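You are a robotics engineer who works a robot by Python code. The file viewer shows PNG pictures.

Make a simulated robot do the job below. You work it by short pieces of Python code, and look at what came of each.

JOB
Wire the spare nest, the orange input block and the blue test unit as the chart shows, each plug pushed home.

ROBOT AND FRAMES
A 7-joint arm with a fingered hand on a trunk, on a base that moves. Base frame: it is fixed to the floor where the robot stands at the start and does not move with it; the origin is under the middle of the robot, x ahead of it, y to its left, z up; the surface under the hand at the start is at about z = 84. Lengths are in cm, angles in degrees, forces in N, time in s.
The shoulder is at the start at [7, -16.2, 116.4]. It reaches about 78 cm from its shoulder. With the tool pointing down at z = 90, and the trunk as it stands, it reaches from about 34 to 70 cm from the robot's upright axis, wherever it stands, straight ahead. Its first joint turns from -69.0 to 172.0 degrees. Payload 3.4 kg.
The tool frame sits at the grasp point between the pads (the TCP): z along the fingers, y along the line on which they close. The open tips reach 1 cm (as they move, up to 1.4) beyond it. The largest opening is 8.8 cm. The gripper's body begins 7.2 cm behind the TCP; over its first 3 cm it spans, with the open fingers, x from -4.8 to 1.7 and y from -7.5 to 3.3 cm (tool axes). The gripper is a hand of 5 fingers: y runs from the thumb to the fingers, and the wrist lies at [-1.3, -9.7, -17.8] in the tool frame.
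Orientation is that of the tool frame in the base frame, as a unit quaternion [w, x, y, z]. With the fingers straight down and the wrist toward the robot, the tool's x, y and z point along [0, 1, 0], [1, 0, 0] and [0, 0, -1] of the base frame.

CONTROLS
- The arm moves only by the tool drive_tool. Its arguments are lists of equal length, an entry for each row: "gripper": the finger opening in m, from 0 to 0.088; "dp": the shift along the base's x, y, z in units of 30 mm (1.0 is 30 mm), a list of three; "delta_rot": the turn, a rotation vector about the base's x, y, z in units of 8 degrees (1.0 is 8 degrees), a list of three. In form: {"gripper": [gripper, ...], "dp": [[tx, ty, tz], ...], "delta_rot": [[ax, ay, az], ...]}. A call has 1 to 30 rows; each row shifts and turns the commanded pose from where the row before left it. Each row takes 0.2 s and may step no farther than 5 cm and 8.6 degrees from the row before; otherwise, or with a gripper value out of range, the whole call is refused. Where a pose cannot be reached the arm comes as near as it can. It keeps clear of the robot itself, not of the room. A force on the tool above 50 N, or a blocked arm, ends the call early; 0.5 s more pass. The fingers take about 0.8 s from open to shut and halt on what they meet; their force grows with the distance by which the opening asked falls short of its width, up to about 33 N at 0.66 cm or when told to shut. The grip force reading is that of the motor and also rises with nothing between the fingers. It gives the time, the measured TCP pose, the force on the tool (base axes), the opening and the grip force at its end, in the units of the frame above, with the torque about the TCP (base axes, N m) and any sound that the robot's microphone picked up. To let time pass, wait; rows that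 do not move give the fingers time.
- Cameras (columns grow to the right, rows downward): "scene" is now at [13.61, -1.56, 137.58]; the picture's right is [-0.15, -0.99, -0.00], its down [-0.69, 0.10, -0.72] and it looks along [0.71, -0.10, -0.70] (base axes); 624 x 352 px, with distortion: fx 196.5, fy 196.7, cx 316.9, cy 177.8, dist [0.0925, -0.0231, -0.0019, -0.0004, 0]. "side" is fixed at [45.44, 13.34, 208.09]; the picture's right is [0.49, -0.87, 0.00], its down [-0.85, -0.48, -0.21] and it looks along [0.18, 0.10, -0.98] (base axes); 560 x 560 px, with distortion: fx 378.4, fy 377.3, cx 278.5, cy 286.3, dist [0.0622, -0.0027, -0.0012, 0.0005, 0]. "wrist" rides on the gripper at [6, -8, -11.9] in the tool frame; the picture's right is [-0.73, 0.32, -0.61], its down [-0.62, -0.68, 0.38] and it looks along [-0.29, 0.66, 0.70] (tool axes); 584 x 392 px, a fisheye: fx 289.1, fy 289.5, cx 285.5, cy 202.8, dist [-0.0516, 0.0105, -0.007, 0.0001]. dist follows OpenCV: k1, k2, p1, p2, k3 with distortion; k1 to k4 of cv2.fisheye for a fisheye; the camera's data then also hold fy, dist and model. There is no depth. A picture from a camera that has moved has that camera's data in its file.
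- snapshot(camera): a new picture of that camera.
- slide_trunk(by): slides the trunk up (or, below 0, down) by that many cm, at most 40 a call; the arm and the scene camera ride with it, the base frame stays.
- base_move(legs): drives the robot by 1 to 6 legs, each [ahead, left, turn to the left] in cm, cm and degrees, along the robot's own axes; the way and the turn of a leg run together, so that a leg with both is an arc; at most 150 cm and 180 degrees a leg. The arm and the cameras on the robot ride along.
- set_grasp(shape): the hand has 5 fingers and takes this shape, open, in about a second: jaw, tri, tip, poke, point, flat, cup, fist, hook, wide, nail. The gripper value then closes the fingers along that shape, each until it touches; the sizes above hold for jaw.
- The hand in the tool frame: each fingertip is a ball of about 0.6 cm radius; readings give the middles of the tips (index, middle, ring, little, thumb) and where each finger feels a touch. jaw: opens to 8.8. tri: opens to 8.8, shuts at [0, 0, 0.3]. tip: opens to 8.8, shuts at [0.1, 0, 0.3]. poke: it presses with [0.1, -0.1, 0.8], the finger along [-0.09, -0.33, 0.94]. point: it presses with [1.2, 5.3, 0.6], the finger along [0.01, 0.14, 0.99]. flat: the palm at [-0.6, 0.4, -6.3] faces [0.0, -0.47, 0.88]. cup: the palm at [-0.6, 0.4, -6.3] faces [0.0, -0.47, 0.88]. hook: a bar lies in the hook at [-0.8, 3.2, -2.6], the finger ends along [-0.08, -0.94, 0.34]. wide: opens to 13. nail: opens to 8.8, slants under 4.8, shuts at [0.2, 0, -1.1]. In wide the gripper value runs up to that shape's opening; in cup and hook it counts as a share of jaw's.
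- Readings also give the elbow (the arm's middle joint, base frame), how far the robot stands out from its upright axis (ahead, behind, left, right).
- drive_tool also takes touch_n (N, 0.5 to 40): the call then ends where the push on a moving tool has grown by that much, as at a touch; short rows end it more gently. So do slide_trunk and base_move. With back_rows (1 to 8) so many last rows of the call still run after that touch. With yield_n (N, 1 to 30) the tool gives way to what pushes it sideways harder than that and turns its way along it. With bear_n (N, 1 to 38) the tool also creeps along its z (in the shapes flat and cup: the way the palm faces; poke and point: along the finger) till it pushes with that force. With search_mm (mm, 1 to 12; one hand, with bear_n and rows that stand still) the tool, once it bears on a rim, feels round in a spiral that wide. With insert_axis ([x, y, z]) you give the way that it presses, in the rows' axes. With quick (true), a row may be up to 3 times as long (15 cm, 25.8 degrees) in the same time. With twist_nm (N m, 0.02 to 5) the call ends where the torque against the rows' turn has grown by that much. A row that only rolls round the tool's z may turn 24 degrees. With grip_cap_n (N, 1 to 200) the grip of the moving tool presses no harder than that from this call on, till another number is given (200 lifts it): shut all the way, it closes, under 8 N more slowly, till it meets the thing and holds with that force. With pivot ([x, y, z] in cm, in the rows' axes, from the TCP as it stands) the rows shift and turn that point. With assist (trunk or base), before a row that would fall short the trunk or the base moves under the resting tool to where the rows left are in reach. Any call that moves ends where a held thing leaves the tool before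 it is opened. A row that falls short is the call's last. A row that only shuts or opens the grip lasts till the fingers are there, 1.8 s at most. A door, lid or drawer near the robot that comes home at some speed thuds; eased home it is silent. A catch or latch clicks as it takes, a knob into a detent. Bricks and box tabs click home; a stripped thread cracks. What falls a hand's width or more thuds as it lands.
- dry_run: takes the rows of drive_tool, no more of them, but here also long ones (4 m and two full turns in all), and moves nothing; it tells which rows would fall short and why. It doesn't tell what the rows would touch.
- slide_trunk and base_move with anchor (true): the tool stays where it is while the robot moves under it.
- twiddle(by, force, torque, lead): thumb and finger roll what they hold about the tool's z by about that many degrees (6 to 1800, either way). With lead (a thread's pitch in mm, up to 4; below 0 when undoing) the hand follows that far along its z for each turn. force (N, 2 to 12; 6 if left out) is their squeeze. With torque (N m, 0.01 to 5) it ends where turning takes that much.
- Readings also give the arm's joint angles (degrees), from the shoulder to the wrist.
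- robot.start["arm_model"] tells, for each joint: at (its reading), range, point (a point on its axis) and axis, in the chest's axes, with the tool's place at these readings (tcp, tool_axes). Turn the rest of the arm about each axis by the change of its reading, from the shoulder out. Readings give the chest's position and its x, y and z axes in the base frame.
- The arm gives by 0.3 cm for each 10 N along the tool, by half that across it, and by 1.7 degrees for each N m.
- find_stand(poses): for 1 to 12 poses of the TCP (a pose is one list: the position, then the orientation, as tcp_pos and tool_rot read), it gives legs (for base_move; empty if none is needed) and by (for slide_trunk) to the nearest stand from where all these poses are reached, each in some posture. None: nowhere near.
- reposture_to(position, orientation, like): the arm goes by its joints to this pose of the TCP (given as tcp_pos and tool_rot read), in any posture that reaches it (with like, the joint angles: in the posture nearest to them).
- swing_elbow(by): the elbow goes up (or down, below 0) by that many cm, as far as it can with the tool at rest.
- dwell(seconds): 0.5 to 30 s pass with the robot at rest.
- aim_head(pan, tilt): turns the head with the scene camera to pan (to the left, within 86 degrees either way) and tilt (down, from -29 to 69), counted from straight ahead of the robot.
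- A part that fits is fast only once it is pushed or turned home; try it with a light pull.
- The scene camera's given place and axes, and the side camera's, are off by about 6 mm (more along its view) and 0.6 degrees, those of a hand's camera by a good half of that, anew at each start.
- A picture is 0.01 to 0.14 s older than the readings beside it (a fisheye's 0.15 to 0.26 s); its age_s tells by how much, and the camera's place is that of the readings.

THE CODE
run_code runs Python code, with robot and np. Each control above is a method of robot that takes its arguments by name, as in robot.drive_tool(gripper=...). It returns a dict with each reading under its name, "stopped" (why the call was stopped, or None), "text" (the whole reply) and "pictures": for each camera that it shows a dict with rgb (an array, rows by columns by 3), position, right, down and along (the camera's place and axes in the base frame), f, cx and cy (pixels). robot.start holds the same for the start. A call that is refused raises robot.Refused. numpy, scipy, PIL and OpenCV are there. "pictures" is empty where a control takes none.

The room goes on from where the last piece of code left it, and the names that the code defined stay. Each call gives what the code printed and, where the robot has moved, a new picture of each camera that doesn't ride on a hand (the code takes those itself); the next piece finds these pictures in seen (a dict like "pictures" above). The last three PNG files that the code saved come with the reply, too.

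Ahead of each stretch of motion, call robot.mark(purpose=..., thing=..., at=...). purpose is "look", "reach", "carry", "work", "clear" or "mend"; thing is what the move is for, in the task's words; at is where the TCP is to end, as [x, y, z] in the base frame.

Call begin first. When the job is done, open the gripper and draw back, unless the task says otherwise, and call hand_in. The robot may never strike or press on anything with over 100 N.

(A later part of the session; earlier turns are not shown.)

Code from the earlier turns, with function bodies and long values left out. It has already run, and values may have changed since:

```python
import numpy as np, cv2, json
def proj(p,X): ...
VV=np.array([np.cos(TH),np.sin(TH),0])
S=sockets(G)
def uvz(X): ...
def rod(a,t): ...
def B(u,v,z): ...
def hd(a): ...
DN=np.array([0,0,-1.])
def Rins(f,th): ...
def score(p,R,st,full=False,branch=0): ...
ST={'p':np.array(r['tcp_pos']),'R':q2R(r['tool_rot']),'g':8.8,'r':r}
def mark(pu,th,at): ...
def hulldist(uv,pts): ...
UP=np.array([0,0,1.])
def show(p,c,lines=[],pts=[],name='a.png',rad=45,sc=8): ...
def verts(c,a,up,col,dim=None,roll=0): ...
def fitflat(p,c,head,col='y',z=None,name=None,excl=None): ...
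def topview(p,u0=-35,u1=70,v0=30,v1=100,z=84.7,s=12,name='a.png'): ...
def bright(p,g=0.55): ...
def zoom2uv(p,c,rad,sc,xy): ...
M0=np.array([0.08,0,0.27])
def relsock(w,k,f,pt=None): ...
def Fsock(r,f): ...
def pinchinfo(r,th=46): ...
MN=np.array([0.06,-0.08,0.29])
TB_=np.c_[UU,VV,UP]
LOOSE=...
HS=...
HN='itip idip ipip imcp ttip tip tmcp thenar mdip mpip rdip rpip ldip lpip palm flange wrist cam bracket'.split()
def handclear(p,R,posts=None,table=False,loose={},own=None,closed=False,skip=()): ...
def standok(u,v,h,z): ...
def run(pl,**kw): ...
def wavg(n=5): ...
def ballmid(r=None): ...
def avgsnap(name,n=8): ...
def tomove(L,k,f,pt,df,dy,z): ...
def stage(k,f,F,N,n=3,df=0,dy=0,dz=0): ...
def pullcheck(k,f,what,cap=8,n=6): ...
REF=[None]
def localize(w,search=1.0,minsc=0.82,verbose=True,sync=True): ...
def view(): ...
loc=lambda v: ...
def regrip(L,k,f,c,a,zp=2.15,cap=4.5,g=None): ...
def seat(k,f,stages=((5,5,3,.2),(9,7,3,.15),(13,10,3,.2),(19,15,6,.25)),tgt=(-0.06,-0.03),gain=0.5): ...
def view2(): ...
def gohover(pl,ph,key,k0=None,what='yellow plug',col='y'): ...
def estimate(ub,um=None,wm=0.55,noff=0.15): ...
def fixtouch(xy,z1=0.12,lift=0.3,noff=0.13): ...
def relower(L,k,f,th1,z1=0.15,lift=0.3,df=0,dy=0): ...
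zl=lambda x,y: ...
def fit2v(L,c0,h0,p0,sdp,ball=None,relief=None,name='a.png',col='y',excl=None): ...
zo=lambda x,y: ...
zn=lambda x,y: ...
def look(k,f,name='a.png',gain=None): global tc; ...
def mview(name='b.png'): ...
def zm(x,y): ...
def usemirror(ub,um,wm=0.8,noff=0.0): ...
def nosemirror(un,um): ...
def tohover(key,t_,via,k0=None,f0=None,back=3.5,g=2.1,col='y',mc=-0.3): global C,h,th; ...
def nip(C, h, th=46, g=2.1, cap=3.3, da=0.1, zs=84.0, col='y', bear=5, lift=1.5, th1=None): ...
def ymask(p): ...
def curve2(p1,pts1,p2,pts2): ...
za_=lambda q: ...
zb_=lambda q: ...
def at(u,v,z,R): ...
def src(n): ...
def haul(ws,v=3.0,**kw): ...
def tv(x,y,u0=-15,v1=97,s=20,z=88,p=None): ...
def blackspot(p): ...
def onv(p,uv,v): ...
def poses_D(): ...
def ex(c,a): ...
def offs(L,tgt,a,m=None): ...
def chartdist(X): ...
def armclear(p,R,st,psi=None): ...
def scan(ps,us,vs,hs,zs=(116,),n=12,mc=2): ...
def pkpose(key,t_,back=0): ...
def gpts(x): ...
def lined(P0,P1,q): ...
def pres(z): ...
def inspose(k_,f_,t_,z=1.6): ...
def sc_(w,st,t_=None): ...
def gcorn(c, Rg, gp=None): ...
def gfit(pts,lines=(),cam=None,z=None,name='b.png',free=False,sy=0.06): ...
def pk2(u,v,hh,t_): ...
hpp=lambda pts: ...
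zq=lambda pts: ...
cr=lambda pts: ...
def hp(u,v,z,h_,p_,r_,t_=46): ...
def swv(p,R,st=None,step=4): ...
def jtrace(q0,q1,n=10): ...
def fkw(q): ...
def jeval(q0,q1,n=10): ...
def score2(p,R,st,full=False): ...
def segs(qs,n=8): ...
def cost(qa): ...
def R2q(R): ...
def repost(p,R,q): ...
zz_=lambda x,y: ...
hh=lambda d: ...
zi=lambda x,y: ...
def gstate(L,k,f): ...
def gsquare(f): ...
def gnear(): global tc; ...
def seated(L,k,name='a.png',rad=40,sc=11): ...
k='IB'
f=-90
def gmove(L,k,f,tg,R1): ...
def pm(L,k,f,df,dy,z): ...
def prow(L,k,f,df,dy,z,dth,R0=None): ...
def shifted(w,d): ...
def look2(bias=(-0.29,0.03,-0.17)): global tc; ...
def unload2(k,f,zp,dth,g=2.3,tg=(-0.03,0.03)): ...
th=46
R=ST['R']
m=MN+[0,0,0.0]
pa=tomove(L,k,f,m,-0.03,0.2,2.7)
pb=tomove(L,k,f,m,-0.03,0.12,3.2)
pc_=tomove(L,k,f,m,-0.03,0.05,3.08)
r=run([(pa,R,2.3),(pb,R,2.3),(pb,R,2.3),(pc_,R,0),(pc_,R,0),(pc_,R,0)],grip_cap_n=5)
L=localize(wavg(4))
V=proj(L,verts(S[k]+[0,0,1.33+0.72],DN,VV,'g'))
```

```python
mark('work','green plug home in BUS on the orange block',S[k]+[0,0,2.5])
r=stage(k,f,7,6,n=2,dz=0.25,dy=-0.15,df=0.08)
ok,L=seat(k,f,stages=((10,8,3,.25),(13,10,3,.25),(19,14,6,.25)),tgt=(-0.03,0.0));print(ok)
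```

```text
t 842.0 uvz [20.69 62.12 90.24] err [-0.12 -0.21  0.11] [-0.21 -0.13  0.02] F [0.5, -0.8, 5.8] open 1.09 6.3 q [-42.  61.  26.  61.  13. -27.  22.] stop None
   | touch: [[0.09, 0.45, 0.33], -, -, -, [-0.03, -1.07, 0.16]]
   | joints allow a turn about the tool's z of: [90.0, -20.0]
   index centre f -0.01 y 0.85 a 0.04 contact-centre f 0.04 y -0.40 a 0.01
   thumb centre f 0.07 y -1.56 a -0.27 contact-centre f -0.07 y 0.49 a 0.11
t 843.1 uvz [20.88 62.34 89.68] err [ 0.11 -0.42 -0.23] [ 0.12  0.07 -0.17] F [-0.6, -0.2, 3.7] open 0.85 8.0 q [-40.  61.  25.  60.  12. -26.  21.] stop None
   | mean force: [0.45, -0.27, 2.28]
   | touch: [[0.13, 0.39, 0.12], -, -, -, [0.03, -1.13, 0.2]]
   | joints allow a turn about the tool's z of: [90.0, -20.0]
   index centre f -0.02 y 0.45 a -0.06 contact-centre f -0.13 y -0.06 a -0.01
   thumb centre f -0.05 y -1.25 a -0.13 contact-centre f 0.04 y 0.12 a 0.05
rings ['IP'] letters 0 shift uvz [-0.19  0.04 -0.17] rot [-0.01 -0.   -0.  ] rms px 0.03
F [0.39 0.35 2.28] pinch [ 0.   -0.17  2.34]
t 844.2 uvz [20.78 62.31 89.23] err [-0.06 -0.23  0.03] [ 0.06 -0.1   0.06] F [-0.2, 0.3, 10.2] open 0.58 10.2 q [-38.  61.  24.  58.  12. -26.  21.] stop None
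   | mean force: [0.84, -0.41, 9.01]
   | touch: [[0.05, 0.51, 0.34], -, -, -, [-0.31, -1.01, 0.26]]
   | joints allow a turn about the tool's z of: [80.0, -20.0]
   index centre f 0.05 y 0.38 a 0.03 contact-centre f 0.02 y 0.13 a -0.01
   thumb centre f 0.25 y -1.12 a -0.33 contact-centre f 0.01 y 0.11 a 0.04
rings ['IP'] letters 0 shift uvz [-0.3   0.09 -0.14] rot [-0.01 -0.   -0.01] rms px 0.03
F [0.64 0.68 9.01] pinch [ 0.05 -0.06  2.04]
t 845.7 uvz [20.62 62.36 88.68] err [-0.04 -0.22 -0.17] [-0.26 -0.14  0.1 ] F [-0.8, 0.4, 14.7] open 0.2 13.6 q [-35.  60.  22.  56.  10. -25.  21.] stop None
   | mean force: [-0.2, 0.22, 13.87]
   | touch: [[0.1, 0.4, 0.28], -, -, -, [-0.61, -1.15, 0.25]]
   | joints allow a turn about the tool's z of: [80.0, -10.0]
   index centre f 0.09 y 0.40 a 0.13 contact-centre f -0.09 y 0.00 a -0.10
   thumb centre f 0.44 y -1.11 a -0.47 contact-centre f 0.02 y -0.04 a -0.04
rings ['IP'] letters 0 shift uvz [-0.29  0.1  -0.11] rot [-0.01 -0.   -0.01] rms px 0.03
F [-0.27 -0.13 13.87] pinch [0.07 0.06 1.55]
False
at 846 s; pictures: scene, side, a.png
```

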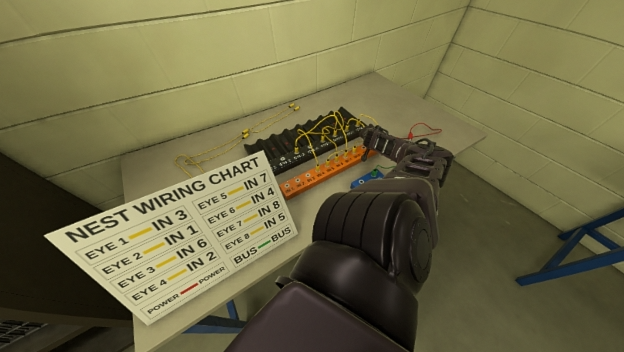

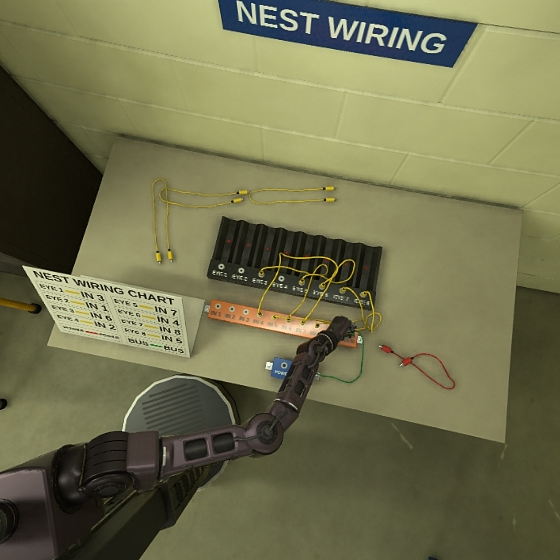

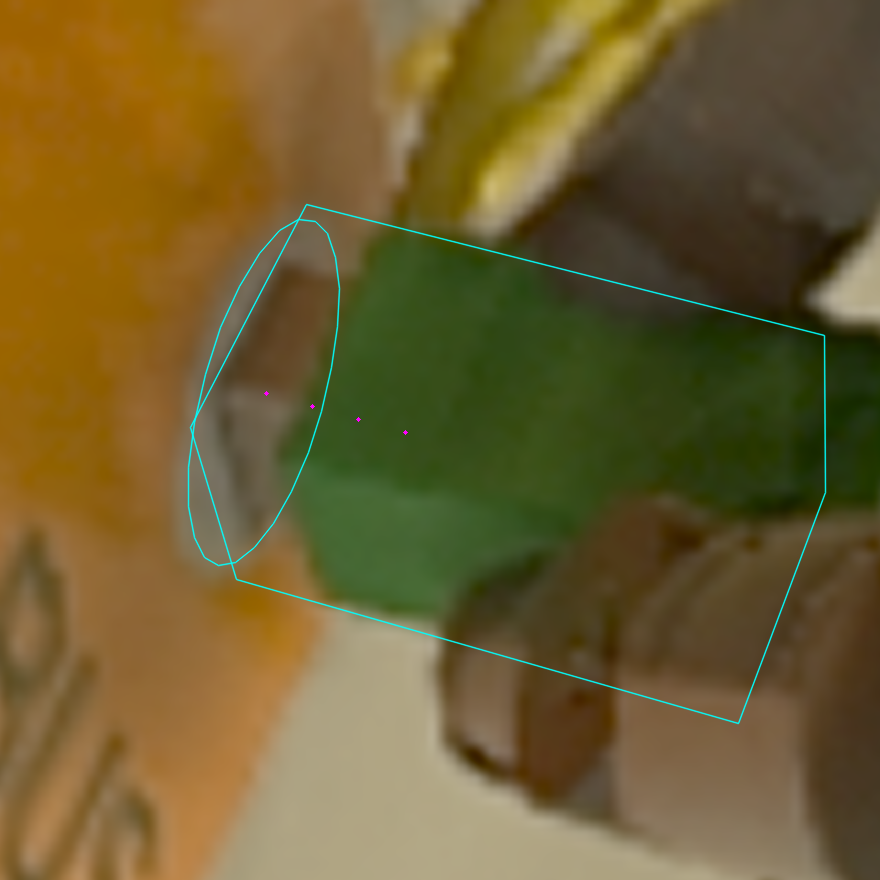

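```python
mark('work','fresh grip on the green plug in BUS',S[k]+[0,0,3.9])
r=unload2(k,f,3.85,0,g=2.3,tg=(-0.03,0.1))
L=localize(wavg(4));print(relsock(L,k,f,ballmid()),relsock(L,k,f,MN))
V=proj(L,verts(S[k]+[0,0,1.33+0.45],DN,VV,'g'));show(bright(L,0.65),S[k]+[0,0,1.8],[hulldist(V,np.zeros((1,2)))[1]],[],'a.png',rad=50,sc=9);
```

```text
t 848.2 uvz [20.86 62.03 91.19] err [-0.14 -0.46 -0.45] [ 0.4   0.36 -0.  ] F [0.6, -0.7, -0.4] open 2.32 0.0 q [-46.  62.  30.  64.  14. -28.  21.] stop None
   | mean force: [0.43, -0.07, -0.11]
   | joints allow a turn about the tool's z of: [100.0, -20.0]
rings ['IP'] letters 0 shift uvz [-0.26  0.05 -0.15] rot [-0. -0. -0.] rms px 0.03
[ 0.1  -0.15  3.84] [ 0.03 -0.12  3.84]
at 848 s; pictures: scene, side, a.png
```

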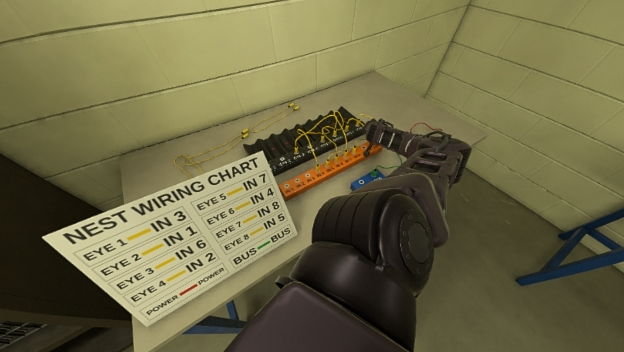

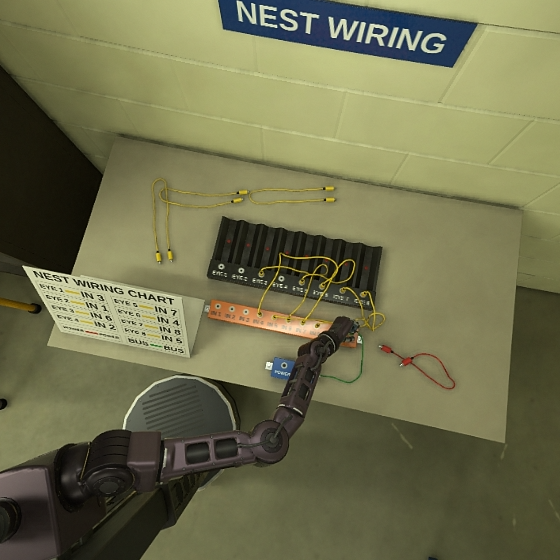

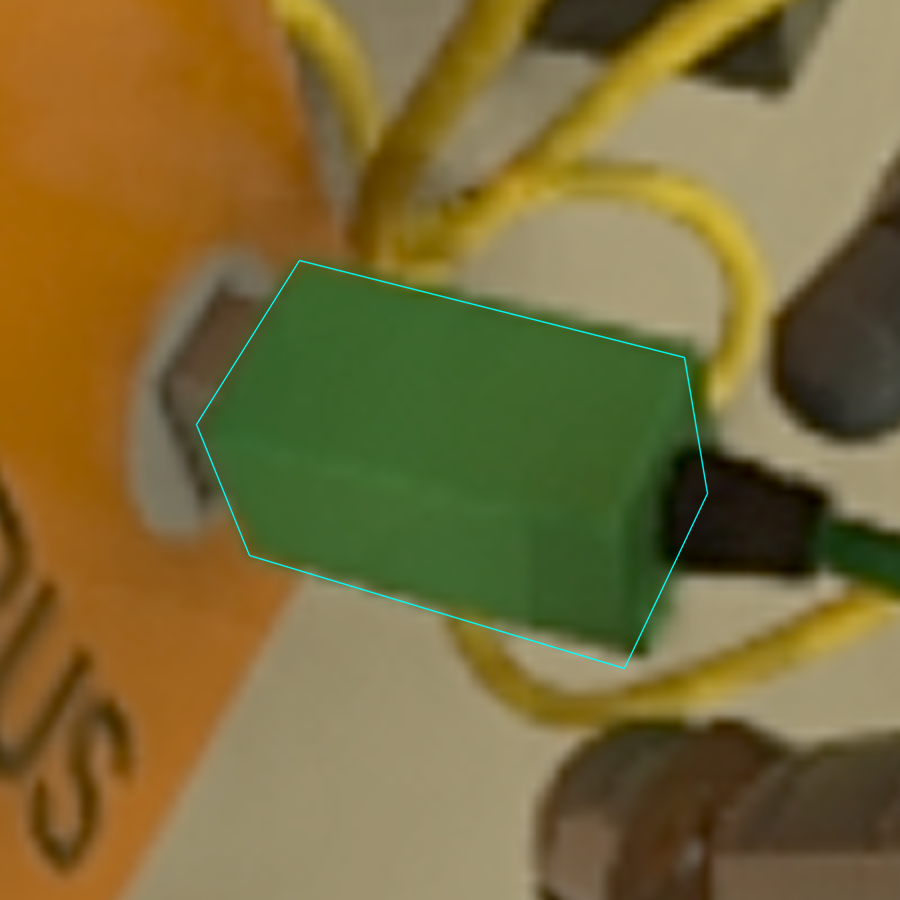

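```python
r=regrip(L,k,f,S[k]+[0,0,1.8]+B(-0.03,0.08,0),DN,zp=3.8,cap=5)
mark('work','green plug home in BUS on the orange block',S[k]+[0,0,3.2])
r=stage(k,f,10,6,n=3,dz=0.3);L=view();print('snap' in r['text'])
```

```text
t 850.8 uvz [20.66 62.26 91.23] err [ 0.03 -0.21  0.23] [0.04 0.01 0.01] F [-0.7, -1.2, 1.7] open 0.3 5.3 q [-45.  62.  29.  63.  14. -28.  21.] stop None
   | mean force: [-0.18, -0.2, 1.09]
   | touch: [[0.31, 0.39, 0.37], -, -, -, [0.2, -0.37, 0.21]]
   | joints allow a turn about the tool's z of: [90.0, -20.0]
   index centre f -0.08 y 0.61 a 0.06 contact-centre f -0.01 y -0.22 a 0.17
   thumb centre f 0.03 y -0.77 a -0.16 contact-centre f -0.15 y 0.40 a 0.20
t 851.5 uvz [20.68 62.21 90.97] err [-0.01 -0.25  0.27] [-0.21 -0.26  0.12] F [0.2, -1.2, 9.7] open 0.21 5.6 q [-44.  62.  28.  63.  14. -28.  21.] stop None
   | mean force: [0.17, -1.62, 9.23]
   | touch: [[0.34, 0.41, 0.43], -, -, -, [0.11, -0.36, 0.23]]
   | joints allow a turn about the tool's z of: [90.0, -20.0]
   index centre f -0.08 y 0.61 a 0.06 contact-centre f 0.01 y -0.20 a 0.23
   thumb centre f 0.03 y -0.77 a -0.16 contact-centre f -0.08 y 0.41 a 0.15
rings ['IP'] letters 0 shift uvz [-0.27  0.07 -0.1 ] rot [ 0. -0. -0.] rms px 0.03
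F [ 1.6  -0.32  9.23] pinch [-0.19  0.13  3.74]
False
at 852 s; pictures: scene, side, a.png
```

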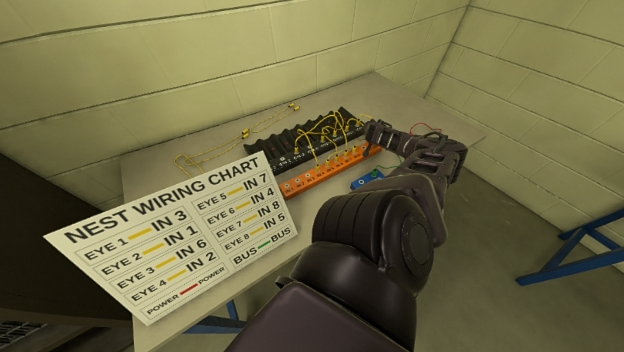

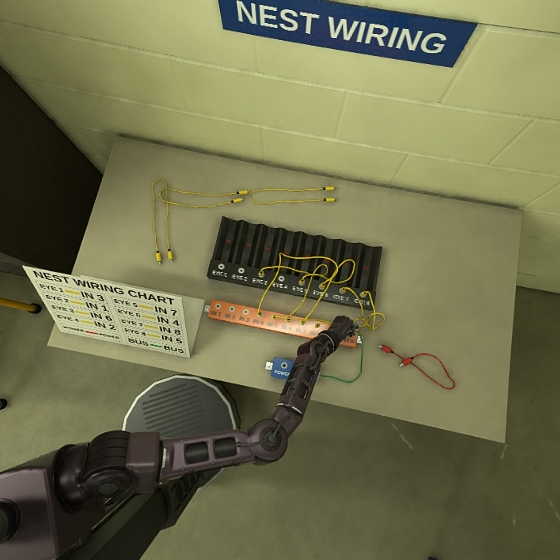

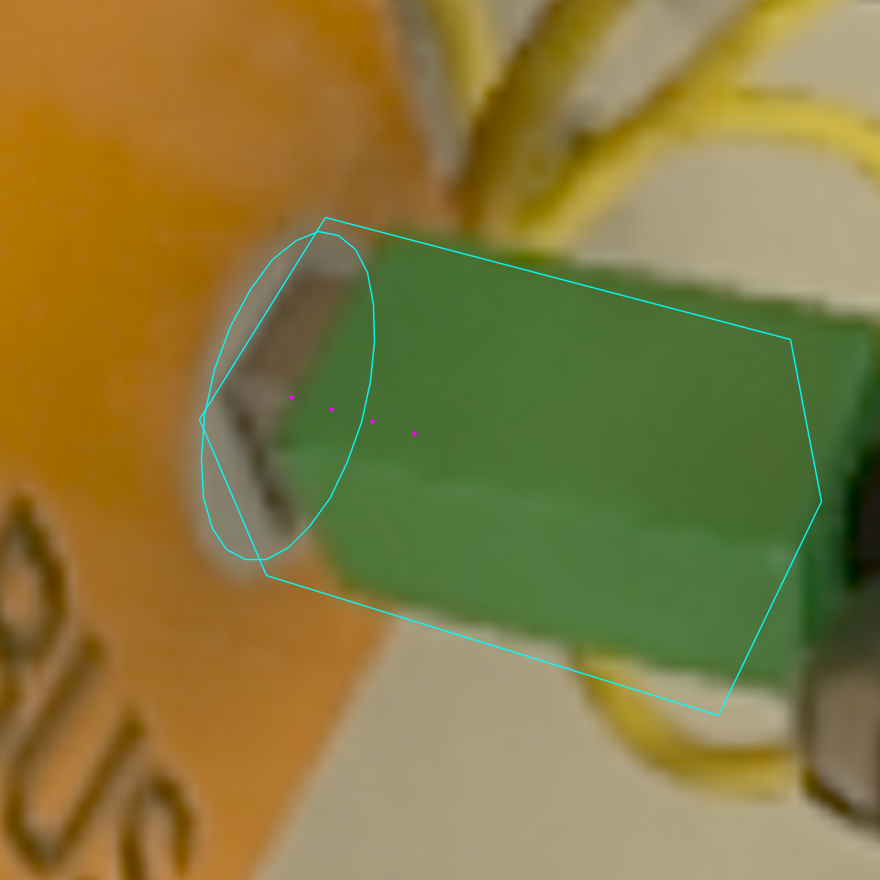

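```python
r=stage(k,f,19,8,n=6,dz=0.25,df=0.15,dy=-0.14);L=view();print('snap' in r['text'])
```

```text
t 853.0 uvz [20.83 62.24 90.69] err [ 0.13 -0.26  0.03] [-0.04 -0.18  0.11] F [1.9, -1.8, 16.3] open 0.21 8.1 q [-42.  61.  27.  61.  13. -27.  21.] stop None
   | mean force: [1.07, -1.59, 14.08]
   | touch: [[0.3, 0.43, 0.31], -, -, -, [-0.08, -0.44, 0.19]]
   | joints allow a turn about the tool's z of: [90.0, -20.0]
   | heard: snap
   index centre f 0.12 y 0.51 a 0.00 contact-centre f -0.24 y -0.08 a 0.18
   thumb centre f 0.14 y -0.66 a -0.25 contact-centre f -0.09 y 0.22 a 0.08
rings ['IP'] letters 0 shift uvz [-0.31  0.08 -0.16] rot [-0. -0. -0.] rms px 0.03
F [ 1.83  0.55 14.08] pinch [0.06 0.15 3.38]
True
at 853 s; pictures: scene, side, a.png
```

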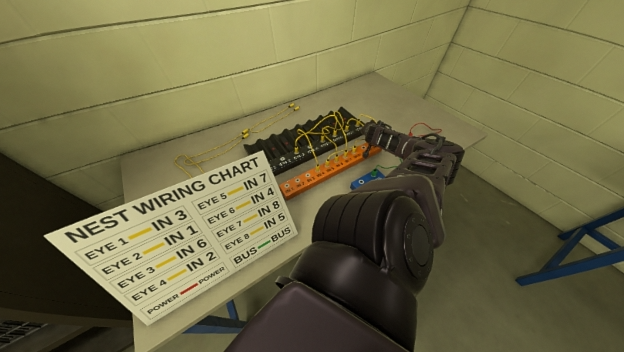

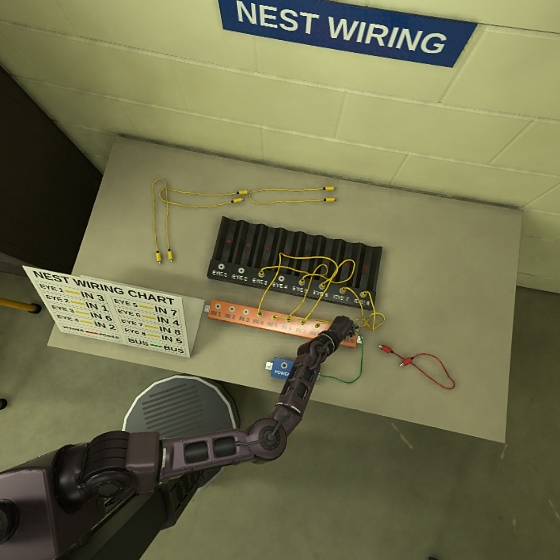

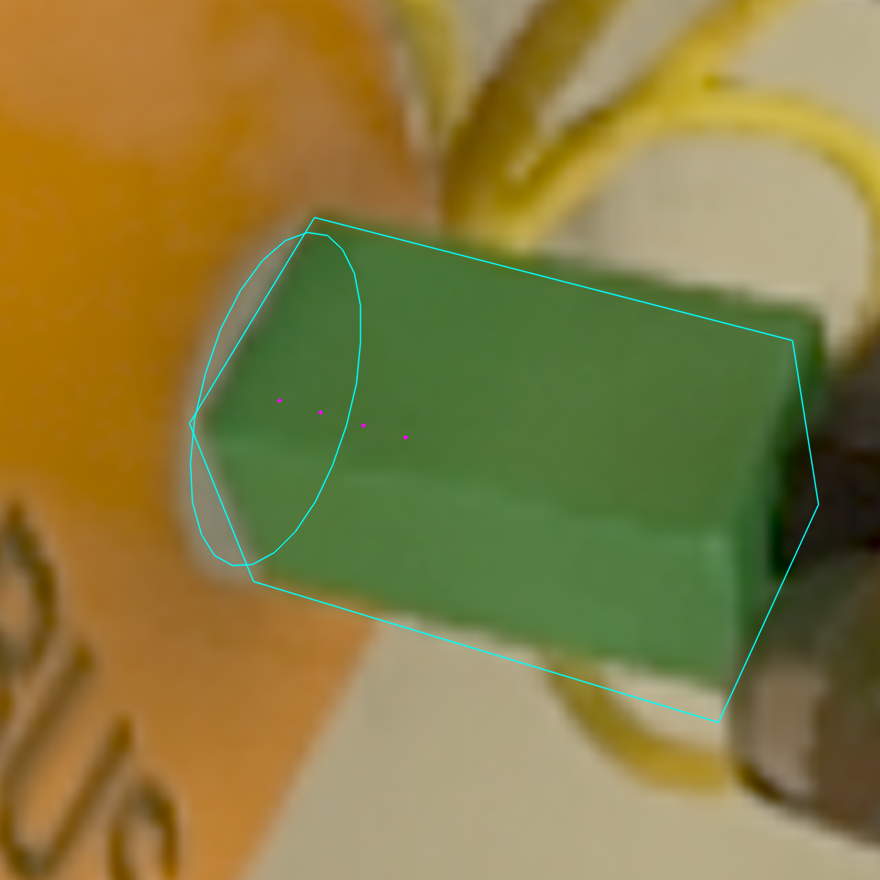

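```python
r=unload2(k,f,2.25,0,g=2.3,tg=(-0.05,0.15))
L=localize(wavg(3));r=regrip(L,k,f,S[k]+[0,0,1.33],DN,zp=2.15,cap=7)
L=pullcheck(k,f,'BUS on the orange block',cap=8,n=5);L=localize(wavg(4));seated(L,k)
LOOSE.pop('G1',None)
PS=avgsnap('side');topview(PS,u0=-65,u1=20,v0=55,v1=116,z=84.6,s=13,name='b.png');
```

```text
t 855.2 uvz [20.98 62.28 89.36] err [ 0.04 -0.45 -0.69] [ 0.18  0.49 -0.29] F [0.7, -0.1, 0.3] open 2.52 0.0 q [-39.  61.  24.  59.  12. -26.  21.] stop None
   | mean force: [-0.01, 0.11, -0.33]
   | joints allow a turn about the tool's z of: [80.0, -20.0]
rings ['IP'] letters 0 shift uvz [-0.13  0.01 -0.22] rot [-0.01 -0.   -0.  ] rms px 0.03
t 857.6 uvz [20.73 62.08 89.69] err [-0.05 -0.26  0.38] [ 0.09 -0.08  0.04] F [1.4, 0.5, 0.0] open 1.11 6.9 q [-41.  60.  26.  61.  12. -27.  21.] stop None
   | mean force: [0.65, 0.12, 0.22]
   | touch: [[0.15, 0.65, 0.28], -, -, -, [0.06, -0.79, 0.23]]
   | joints allow a turn about the tool's z of: [90.0, -20.0]
   index centre f 0.04 y 1.15 a 0.02 contact-centre f -0.08 y -0.50 a 0.04
   thumb centre f -0.01 y -1.21 a 0.00 contact-centre f -0.00 y 0.42 a -0.04
t 858.8 uvz [20.7  62.07 89.65] err [-0.06 -0.24  0.34] [ 0.07  0.07 -0.02] F [0.3, -0.7, -4.3] open 1.22 7.9 q [-42.  61.  27.  62.  12. -28.  21.] stop None
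   | mean force: [0.74, 0.13, -2.66]
   | touch: [[0.1, 0.67, 0.3], -, -, -, [0.05, -0.83, 0.18]]
   | joints allow a turn about the tool's z of: [90.0, -20.0]
   index centre f -0.02 y 0.97 a 0.06 contact-centre f 0.03 y -0.30 a -0.03
   thumb centre f -0.01 y -1.21 a 0.00 contact-centre f -0.03 y 0.38 a -0.08
pull F [0.3, -0.7, -4.3] pinch [-0.11 -0.11  2.31]
rings ['IP'] letters 0 shift uvz [-0.27  0.07 -0.16] rot [-0.01 -0.   -0.  ] rms px 0.03
at 859 s; pictures: scene, side, a.png, b.png
```

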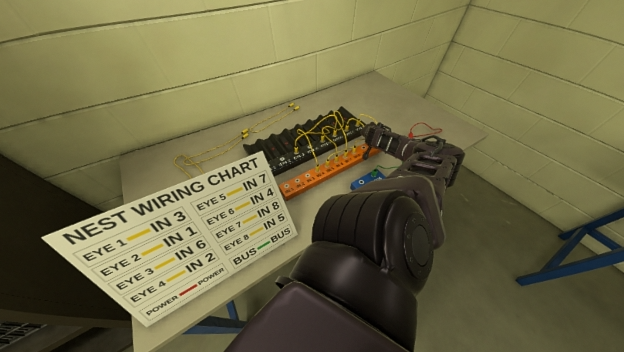

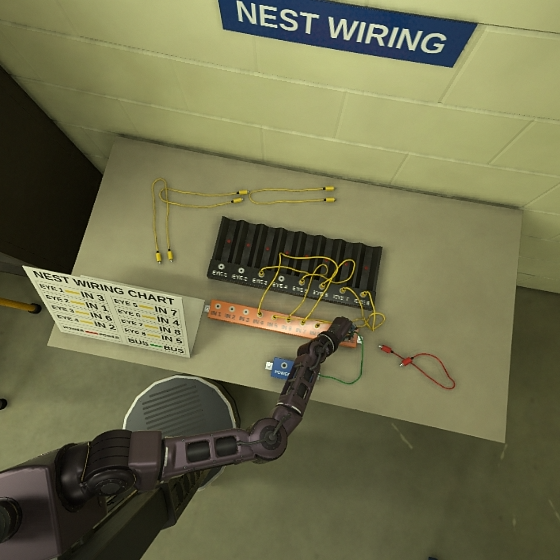

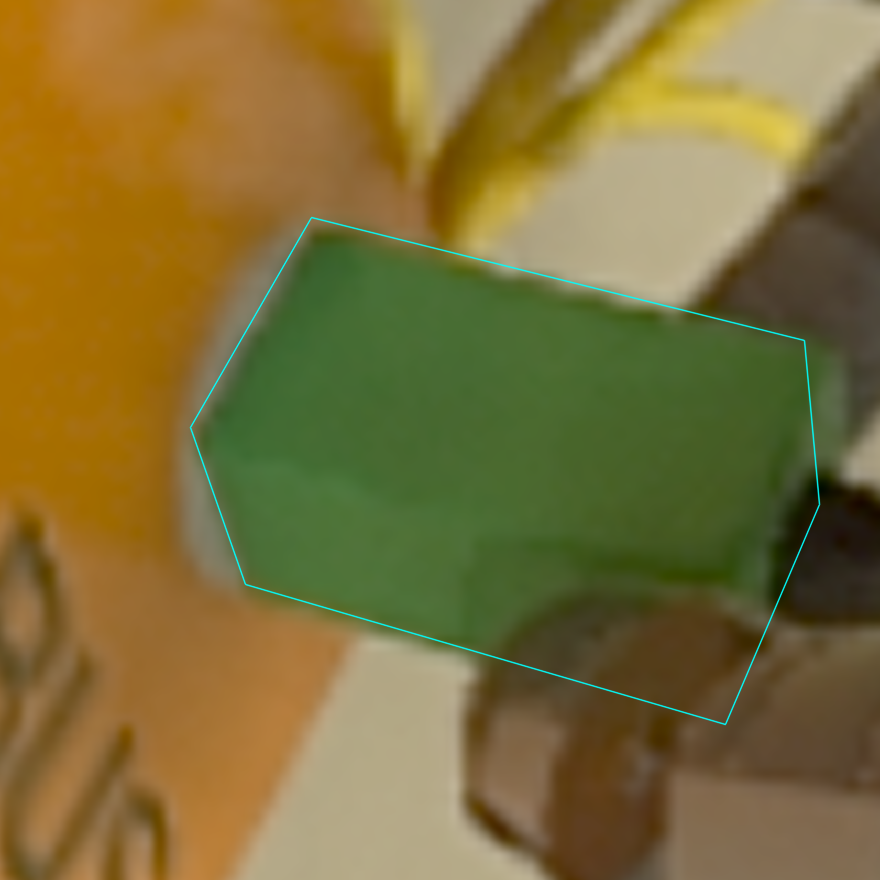

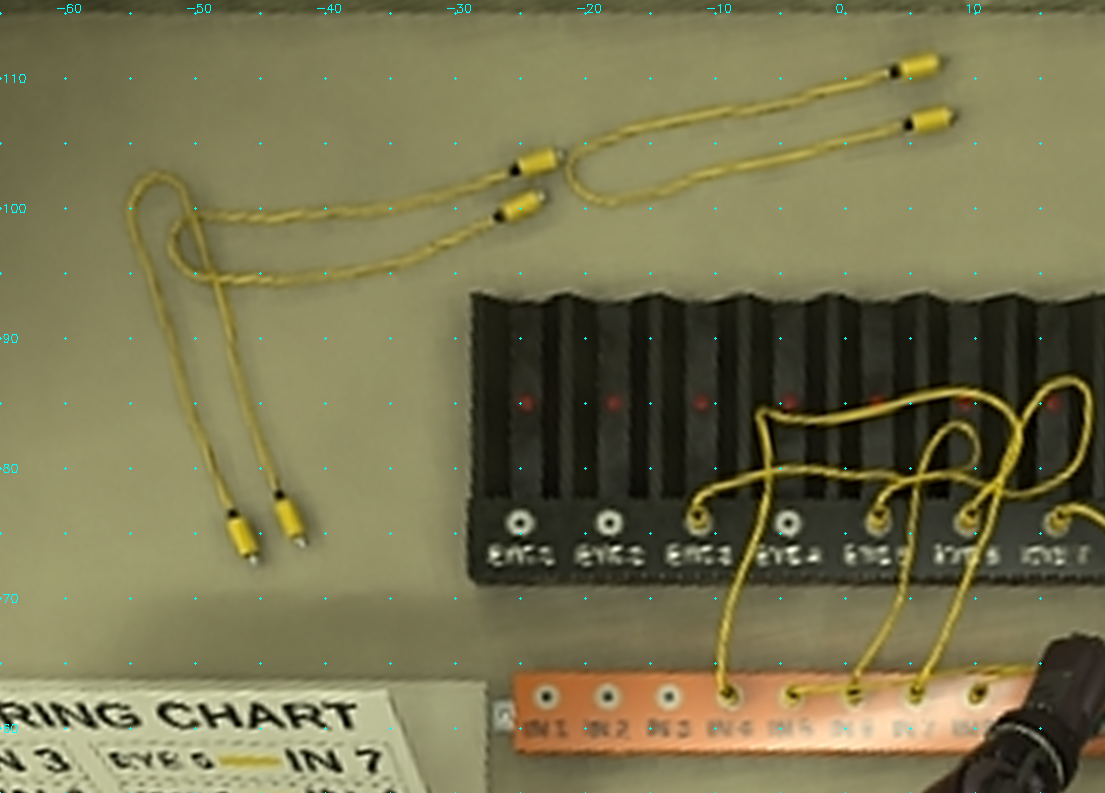

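```python
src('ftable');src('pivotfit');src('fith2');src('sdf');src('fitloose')
for key,g in (('J1',(-23.5,103.6,-75)),('J2',(-24.8,100.3,-68)),('K1',(-46.2,74.6,-155)),('K2',(-42.6,76,-155)),('H1',(5.7,110.9,-75)),('H2',(6.7,106.8,-75))):
    C_,h_,e=fitflat(PS,B(g[0],g[1],84.63),g[2],'y');LOOSE[key]=(round(uvz(C_)[0],2),round(uvz(C_)[1],2),round(h_,1));print(key,LOOSE[key],round(e,2))
```

```text
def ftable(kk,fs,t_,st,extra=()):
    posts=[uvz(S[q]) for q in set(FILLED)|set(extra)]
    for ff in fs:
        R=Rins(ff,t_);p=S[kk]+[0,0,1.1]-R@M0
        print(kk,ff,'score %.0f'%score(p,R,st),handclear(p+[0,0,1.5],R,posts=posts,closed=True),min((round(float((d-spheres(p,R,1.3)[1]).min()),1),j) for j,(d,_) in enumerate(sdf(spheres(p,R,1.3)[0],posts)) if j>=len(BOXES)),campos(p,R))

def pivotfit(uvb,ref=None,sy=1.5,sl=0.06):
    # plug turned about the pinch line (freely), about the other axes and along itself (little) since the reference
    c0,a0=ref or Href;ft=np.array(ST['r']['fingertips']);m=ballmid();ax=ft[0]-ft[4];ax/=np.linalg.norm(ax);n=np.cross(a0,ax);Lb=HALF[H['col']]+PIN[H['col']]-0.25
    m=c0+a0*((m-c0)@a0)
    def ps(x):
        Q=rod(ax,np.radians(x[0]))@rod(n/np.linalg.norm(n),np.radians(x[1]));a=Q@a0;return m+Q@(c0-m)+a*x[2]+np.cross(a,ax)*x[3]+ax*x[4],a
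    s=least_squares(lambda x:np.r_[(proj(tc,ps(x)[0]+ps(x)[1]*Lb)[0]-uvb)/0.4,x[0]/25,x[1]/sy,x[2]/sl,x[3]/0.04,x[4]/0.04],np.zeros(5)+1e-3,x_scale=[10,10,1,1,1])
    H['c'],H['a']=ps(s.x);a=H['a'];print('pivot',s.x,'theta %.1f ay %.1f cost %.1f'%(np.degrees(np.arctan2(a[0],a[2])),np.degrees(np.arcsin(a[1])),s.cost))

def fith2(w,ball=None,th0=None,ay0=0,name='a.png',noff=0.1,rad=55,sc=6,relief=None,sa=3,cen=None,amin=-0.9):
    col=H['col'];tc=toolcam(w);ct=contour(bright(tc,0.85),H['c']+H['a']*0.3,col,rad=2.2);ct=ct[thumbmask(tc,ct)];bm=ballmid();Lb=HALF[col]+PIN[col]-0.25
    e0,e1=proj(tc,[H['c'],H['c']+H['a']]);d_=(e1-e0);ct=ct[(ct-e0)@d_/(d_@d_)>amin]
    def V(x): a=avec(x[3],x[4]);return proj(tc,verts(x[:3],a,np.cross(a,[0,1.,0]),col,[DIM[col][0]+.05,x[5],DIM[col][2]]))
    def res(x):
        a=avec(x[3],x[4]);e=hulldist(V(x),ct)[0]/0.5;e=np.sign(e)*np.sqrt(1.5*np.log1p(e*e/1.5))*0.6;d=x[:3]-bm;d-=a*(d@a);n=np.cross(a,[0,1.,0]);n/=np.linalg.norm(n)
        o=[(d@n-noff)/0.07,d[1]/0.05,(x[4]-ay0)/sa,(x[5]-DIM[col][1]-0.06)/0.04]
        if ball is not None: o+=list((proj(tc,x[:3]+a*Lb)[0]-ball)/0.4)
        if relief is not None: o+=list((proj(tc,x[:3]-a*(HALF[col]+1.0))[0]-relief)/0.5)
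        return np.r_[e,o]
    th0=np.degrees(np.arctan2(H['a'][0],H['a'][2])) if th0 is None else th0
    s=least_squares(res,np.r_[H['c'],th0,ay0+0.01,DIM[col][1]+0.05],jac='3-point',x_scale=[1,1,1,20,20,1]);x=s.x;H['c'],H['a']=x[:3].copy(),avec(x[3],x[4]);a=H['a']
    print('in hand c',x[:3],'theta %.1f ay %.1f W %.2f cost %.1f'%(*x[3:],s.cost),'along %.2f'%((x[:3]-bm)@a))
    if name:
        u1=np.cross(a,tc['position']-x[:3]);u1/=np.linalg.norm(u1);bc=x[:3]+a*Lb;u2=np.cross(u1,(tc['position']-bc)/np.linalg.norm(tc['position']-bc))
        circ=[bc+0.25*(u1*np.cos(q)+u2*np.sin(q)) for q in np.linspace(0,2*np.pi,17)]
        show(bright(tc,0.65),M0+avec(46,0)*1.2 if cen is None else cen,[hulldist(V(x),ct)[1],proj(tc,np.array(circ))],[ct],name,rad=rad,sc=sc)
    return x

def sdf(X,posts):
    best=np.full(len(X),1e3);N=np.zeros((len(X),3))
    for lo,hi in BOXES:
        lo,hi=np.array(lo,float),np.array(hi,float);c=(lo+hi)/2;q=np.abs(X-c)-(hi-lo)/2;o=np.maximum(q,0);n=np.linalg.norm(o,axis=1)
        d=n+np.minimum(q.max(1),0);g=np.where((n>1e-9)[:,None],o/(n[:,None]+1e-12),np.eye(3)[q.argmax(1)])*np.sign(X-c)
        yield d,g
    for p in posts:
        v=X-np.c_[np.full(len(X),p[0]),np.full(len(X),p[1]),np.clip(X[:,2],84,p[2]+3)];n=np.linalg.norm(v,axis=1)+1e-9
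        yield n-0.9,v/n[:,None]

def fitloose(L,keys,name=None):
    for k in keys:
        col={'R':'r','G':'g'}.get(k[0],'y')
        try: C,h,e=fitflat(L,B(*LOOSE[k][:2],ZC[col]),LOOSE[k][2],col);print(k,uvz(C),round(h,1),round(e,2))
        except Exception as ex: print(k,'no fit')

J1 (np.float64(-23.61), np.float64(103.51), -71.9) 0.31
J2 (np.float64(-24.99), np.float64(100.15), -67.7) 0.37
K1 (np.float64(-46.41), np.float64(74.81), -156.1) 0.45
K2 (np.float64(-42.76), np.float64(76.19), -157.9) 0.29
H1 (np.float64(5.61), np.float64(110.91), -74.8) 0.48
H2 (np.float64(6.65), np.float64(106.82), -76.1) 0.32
at 859 s; pictures: none, as the robot has not moved
```

```python
import time
t0=time.time()
stands=[(u,v,hh,zz) for u in range(-36,25,8) for v in (20,27,34,40) for hh in (0,20,40,60,80) for zz in (112,120,130) if standok(u,v,hh,zz)];print(len(stands))
def beststand(ps,stands=stands,n=3,mc=2):
    res=[]
    for st in stands:
        m=99
        for p,R in ps:
            m=min(m,score(p,R,st))
            if m<0: break
        if m>=0: res.append((round(float(m)),st))
    out=[]
    for m,st in sorted(res,reverse=True):
        cl=min(armclear(p,R,st) for p,R in ps)
        if cl>mc: out.append((m,st,cl))
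        if len(out)>=n: break
    return out
for key,ts in (('K2',(46,55,65)),('K1',(55,)),('J2',(60,75,-55)),('H2',(60,75,-55))):
    for t_ in ts: print(key,t_,beststand([pkpose(key,t_)]))
print(time.time()-t0)
```

```text
259
K2 46 []
K2 55 [(5, (-28, 34, 20, 120), 4.6), (2, (-20, 27, 60, 120), 2.6)]
K2 65 [(18, (-28, 34, 20, 120), 7.0), (17, (-28, 27, 60, 120), 2.7), (16, (-20, 27, 60, 120), 5.3)]
K1 55 [(4, (-28, 34, 20, 120), 2.4), (2, (-36, 27, 60, 130), 4.9)]
J2 60 []
J2 75 []
J2 -55 [(25, (-28, 34, 20, 130), 6.6), (25, (-28, 27, 60, 130), 2.9), (24, (-28, 20, 60, 112), 2.3)]
H2 60 []
H2 75 []
H2 -55 [(25, (-20, 34, 20, 120), 18.9), (24, (-4, 27, 60, 112), 22.9), (24, (-12, 34, 20, 120), 25.9)]
0.31976318359375
at 859 s; pictures: none, as the robot has not moved
```

```python
PC=avgsnap('scene')
c_=B(-3,73,91)
show(bright(PC,0.8),c_,[],[proj(PC,np.array([S[q] for q in S]))],'a.png',rad=45,sc=11)
show(bright(PS,0.8),c_,[],[proj(PS,np.array([S[q] for q in S]))],'b.png',rad=55,sc=9)
print(uvz(PC['position']),uvz(PS['position']))
```

```text
[-35.66  19.92 147.79] [  0.64  47.45 207.83]
at 859 s; pictures: a.png, b.png
```

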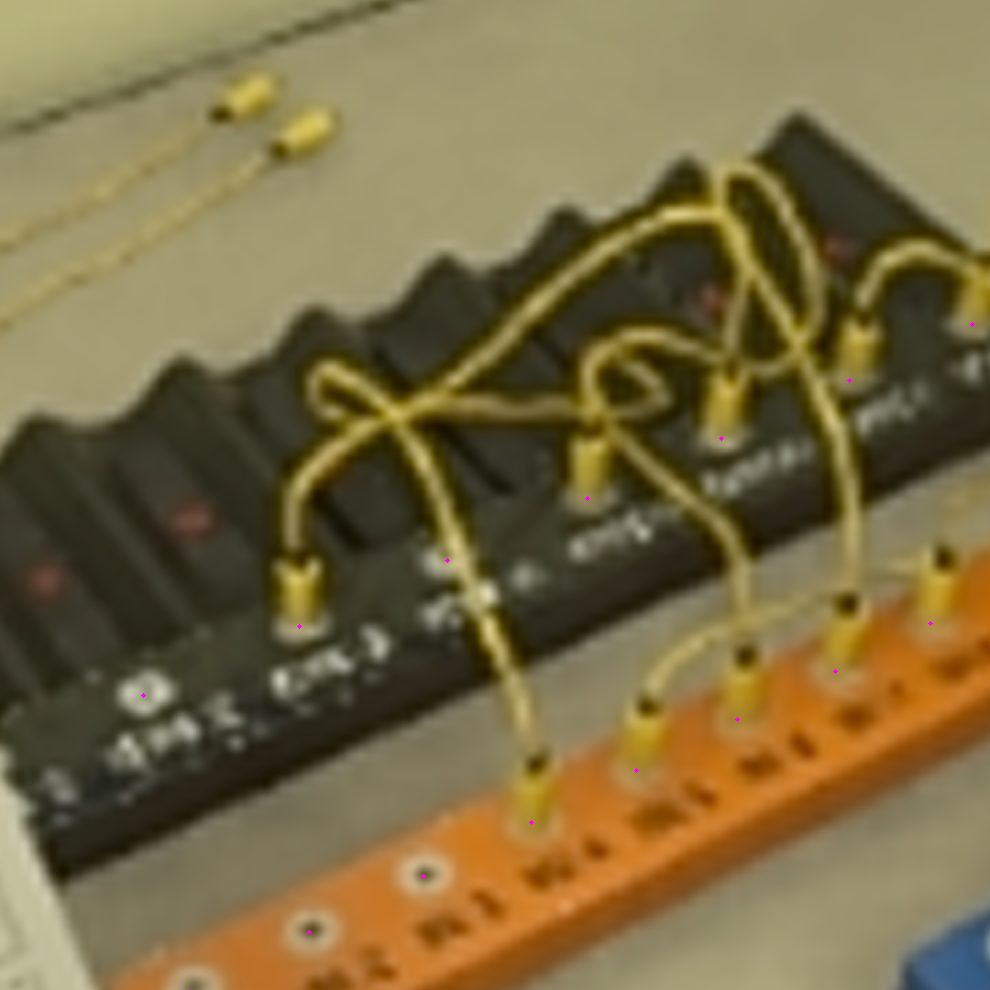

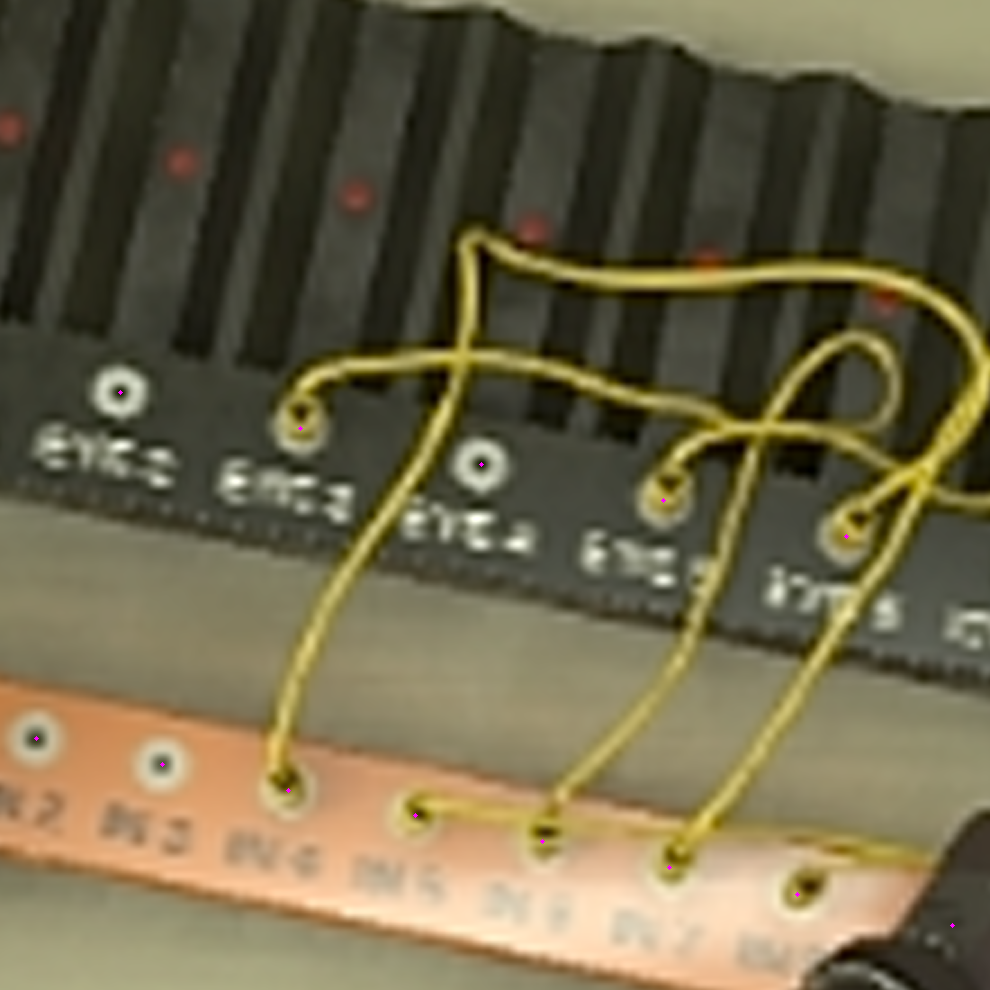

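```python
za=lambda q:zoom2uv(PC,c_,45,11,q);zs_=lambda q:zoom2uv(PS,c_,55,9,q)
CD={}
CD['D']=curve2(PS,[zs_(q) for q in [(278,740),(305,660),(345,575),(400,490),(445,410),(465,340),(470,270)]],PC,[za(q) for q in [(535,755),(510,680),(480,600),(445,510),(410,430),(365,385),(325,368)]])
CD['A1']=curve2(PS,[zs_(q) for q in [(310,385),(360,362),(460,355),(560,372),(640,398),(715,415)]],PC,[za(q) for q in [(295,540),(298,490),(340,445),(400,415),(460,405),(540,408),(620,412)]])
CD['A2']=curve2(PS,[zs_(q) for q in [(560,797),(620,735),(680,665),(715,570),(740,480)]],PC,[za(q) for q in [(745,645),(742,570),(715,520),(660,475),(605,425)]])
CD['F2']=curve2(PS,[zs_(q) for q in [(705,830),(760,750),(830,645),(890,545)]],PC,[za(q) for q in [(850,590),(853,520),(840,430),(805,355),(760,285)]])
CD['C']=curve2(PS,[zs_(q) for q in [(440,803),(490,812),(600,822),(750,838)]],PC,[za(q) for q in [(650,695),(670,660),(720,625),(800,598),(900,570)]])
CD['D2']=curve2(PS,[zs_(q) for q in [(530,265),(620,278),(720,278),(820,270)]],PC,[za(q) for q in [(320,405),(380,412),(440,395),(520,320),(600,250),(680,212)]])
for q in CD: print(q,CD[q].tolist())
def cordclear(p,R,keys=None):
    Hs=HS.copy();Hs[[0,4],1]*=0.5;Hs[[1,5],1]*=0.7;X=(p+Hs[:,:3]@R.T)@TB_;out=[]
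    for q in keys or CD:
        P_=CD[q][:,:3];t=np.linspace(0,len(P_)-1,40);P_=np.stack([np.interp(t,range(len(P_)),P_[:,i]) for i in range(3)],1)
        d=np.linalg.norm(X[:,None]-P_[None],axis=2).min(1)-Hs[:,3]-0.17;i=d.argmin()
        if d[i]<0.5: out.append((q,HN[i],round(float(d[i]),1)))
    return out
for t_ in (46,38):
  for ff in (-40,-25,-10,5,20,45,70,90):
    R=Rins(ff,t_);p=S['E4']+[0,0,1.3]-R@M0;print(t_,ff,handclear(p,R,closed=True),cordclear(p,R))
```

```text
D [[-8.9, 63.0, 93.3, 0.0], [-8.4, 65.6, 94.9, 0.0], [-7.7, 68.6, 95.4, 0.0], [-6.5, 72.0, 94.7, 0.1], [-5.6, 75.2, 94.3, 0.1], [-5.4, 77.9, 93.9, 0.0], [-5.8, 80.5, 93.5, 0.1]]
A1 [[-10.4, 75.3, 93.6, 0.0], [-8.9, 76.6, 92.9, 0.0], [-5.5, 77.6, 92.9, 0.1], [-2.0, 77.9, 92.0, 0.0], [0.9, 77.9, 90.7, 0.0], [3.7, 78.2, 89.1, 0.1]]
A2 [[0.9, 63.0, 93.0, 0.0], [2.5, 65.7, 91.7, 0.0], [4.1, 68.8, 90.0, 0.0], [4.7, 72.7, 88.8, 0.1], [5.0, 76.3, 88.1, 0.1]]
F2 [[6.0, 63.0, 91.9, 0.0], [7.1, 65.7, 94.6, 0.0], [8.8, 69.7, 94.5, 0.1], [10.2, 73.6, 93.9, 0.1]]
C [[-3.1, 62.2, 91.6, 0.0], [-1.3, 62.1, 92.5, 0.1], [2.4, 62.6, 91.6, 0.0], [7.7, 63.4, 89.6, 0.1]]
D2 [[-3.9, 82.2, 89.7, 0.1], [-0.7, 82.8, 88.4, 0.1], [2.9, 83.3, 89.1, 0.0], [6.3, 84.1, 89.9, 0.0]]
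46 -40 (0.6, 'itip/2') [('D', 'palm', -2.9)]
46 -25 (0.6, 'itip/2') [('D', 'palm', -1.9)]
46 -10 (0.6, 'itip/2') [('D', 'lpip', -0.6), ('C', 'cam', 0.3)]
46 5 (0.3, 'cam/18') [('D', 'lpip', -0.7), ('F2', 'cam', -1.0), ('C', 'cam', 0.2)]
46 20 (0.6, 'itip/2') [('D', 'lpip', -0.5), ('F2', 'bracket', -0.6)]
46 45 (0.6, 'itip/2') [('D', 'lpip', 0.2), ('F2', 'bracket', -0.3)]
46 70 (0.6, 'itip/2') [('A1', 'tmcp', -0.5)]
46 90 (0.6, 'itip/2') [('A1', 'tmcp', -0.7)]
38 -40 (0.6, 'itip/2') [('D', 'palm', -2.0), ('A1', 'rpip', 0.3)]
38 -25 (0.6, 'itip/2') [('D', 'palm', -1.4)]
38 -10 (0.6, 'itip/2') [('D', 'lpip', -0.6)]
38 5 (0.6, 'itip/2') [('D', 'lpip', -0.6), ('F2', 'cam', -0.1)]
38 20 (0.6, 'itip/2') [('D', 'lpip', -0.7), ('F2', 'cam', -1.2)]
38 45 (0.6, 'itip/2') [('D', 'lpip', -0.5), ('F2', 'cam', -0.8)]
38 70 (0.6, 'itip/2') [('D', 'lpip', 0.1), ('A1', 'tmcp', -0.6)]
38 90 (0.6, 'itip/2') [('A1', 'tmcp', -0.8)]
at 859 s; pictures: none, as the robot has not moved
```

```python
stands=[(u,v,hh,zz) for u in range(-36,41,6) for v in (14,20,27,34,40) for hh in (0,15,30,45,60,75,90) for zz in (110,116,124,132) if standok(u,v,hh,zz)];print(len(stands))
for kk,fs in (('E1',(-20,90,110,125,140)),('E2',(90,110,125)),('E4',(70,85)),('I1',(80,100)),('I2',(85,)),('I3',(85,))):
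    for ff in fs:
        p,R=inspose(kk,ff,46,1.3);print(kk,ff,handclear(p,R,closed=True),cordclear(p,R),beststand([(p,R)],stands,n=2))
for (u,v) in ((-34,82),(-34,92),(-20,98),(2,98)):
    for hh_ in (130,150,170,190,205): print((u,v,hh_),beststand([pk2(u,v,hh_,46)],stands,n=2))
```

```text
1127
E1 -20 (0.6, 'itip/2') [] [(25, (24, 20, 90, 132), 2.3), (25, (24, 14, 90, 124), 2.3)]
E1 90 (0.6, 'itip/2') [] [(23, (6, 34, 30, 116), 19.4), (23, (0, 34, 30, 116), 19.4)]
E1 110 (0.6, 'itip/2') [] [(6, (-24, 34, 30, 132), 19.2), (5, (0, 34, 30, 116), 19.9)]
E1 125 (0.6, 'itip/2') [] [(0, (-18, 34, 30, 124), 18.5)]
E1 140 (0.6, 'itip/2') [] []
E2 90 (0.6, 'itip/2') [('A1', 'palm', -0.5)] [(23, (12, 34, 30, 116), 23.9), (23, (6, 34, 30, 116), 23.9)]
E2 110 (0.6, 'itip/2') [] [(6, (-12, 34, 30, 132), 23.5), (6, (-18, 34, 30, 132), 23.5)]
E2 125 (0.6, 'itip/2') [] [(0, (-12, 34, 30, 124), 22.6)]
E4 70 (0.6, 'itip/2') [('A1', 'tmcp', -0.5)] [(25, (36, 34, 30, 124), 35.4), (25, (36, 27, 60, 124), 35.4)]
E4 85 (0.6, 'itip/2') [('A1', 'tmcp', -1.0)] [(24, (30, 34, 30, 124), 35.1), (24, (30, 27, 60, 116), 35.1)]
I1 80 (0.6, 'itip/0') [('D', 'bracket', 0.1)] [(25, (30, 27, 60, 124), 14.1), (25, (30, 20, 90, 124), 14.1)]
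I1 100 (0.6, 'cam/10') [('A1', 'cam', -0.0)] [(24, (18, 27, 60, 124), 12.7), (24, (18, 27, 60, 116), 12.7)]
I2 85 (0.6, 'itip/0') [('D', 'flange', -1.0)] [(25, (30, 27, 60, 124), 18.1), (25, (24, 27, 60, 132), 18.1)]
I3 85 (0.6, 'itip/0') [('D', 'palm', -1.3)] [(25, (36, 27, 60, 124), 22.5), (25, (30, 27, 60, 132), 22.5)]
(-34, 82, 130) [(25, (0, 27, 60, 124), 15.0), (25, (-6, 27, 60, 124), 14.9)]
(-34, 82, 150) [(24, (0, 27, 60, 116), 18.2), (24, (-6, 27, 60, 116), 18.1)]
(-34, 82, 170) [(18, (-12, 34, 30, 116), 19.2), (18, (-12, 34, 30, 110), 20.1)]
(-34, 82, 190) []
(-34, 82, 205) []
(-34, 92, 130) [(25, (-24, 34, 30, 124), 12.5), (24, (-12, 27, 60, 116), 14.6)]
(-34, 92, 150) [(19, (-18, 34, 30, 110), 15.1), (18, (-24, 34, 30, 110), 10.2)]
(-34, 92, 170) []
(-34, 92, 190) []
(-34, 92, 205) []
(-20, 98, 130) [(21, (-12, 34, 30, 110), 21.9), (20, (-6, 34, 30, 110), 27.4)]
(-20, 98, 150) []
(-20, 98, 170) []
(-20, 98, 190) []
(-20, 98, 205) []
(2, 98, 130) [(20, (12, 34, 30, 110), 45.1), (20, (0, 34, 30, 110), 33.3)]
(2, 98, 150) []
(2, 98, 170) []
(2, 98, 190) []
(2, 98, 205) []
at 859 s; pictures: none, as the robot has not moved
```

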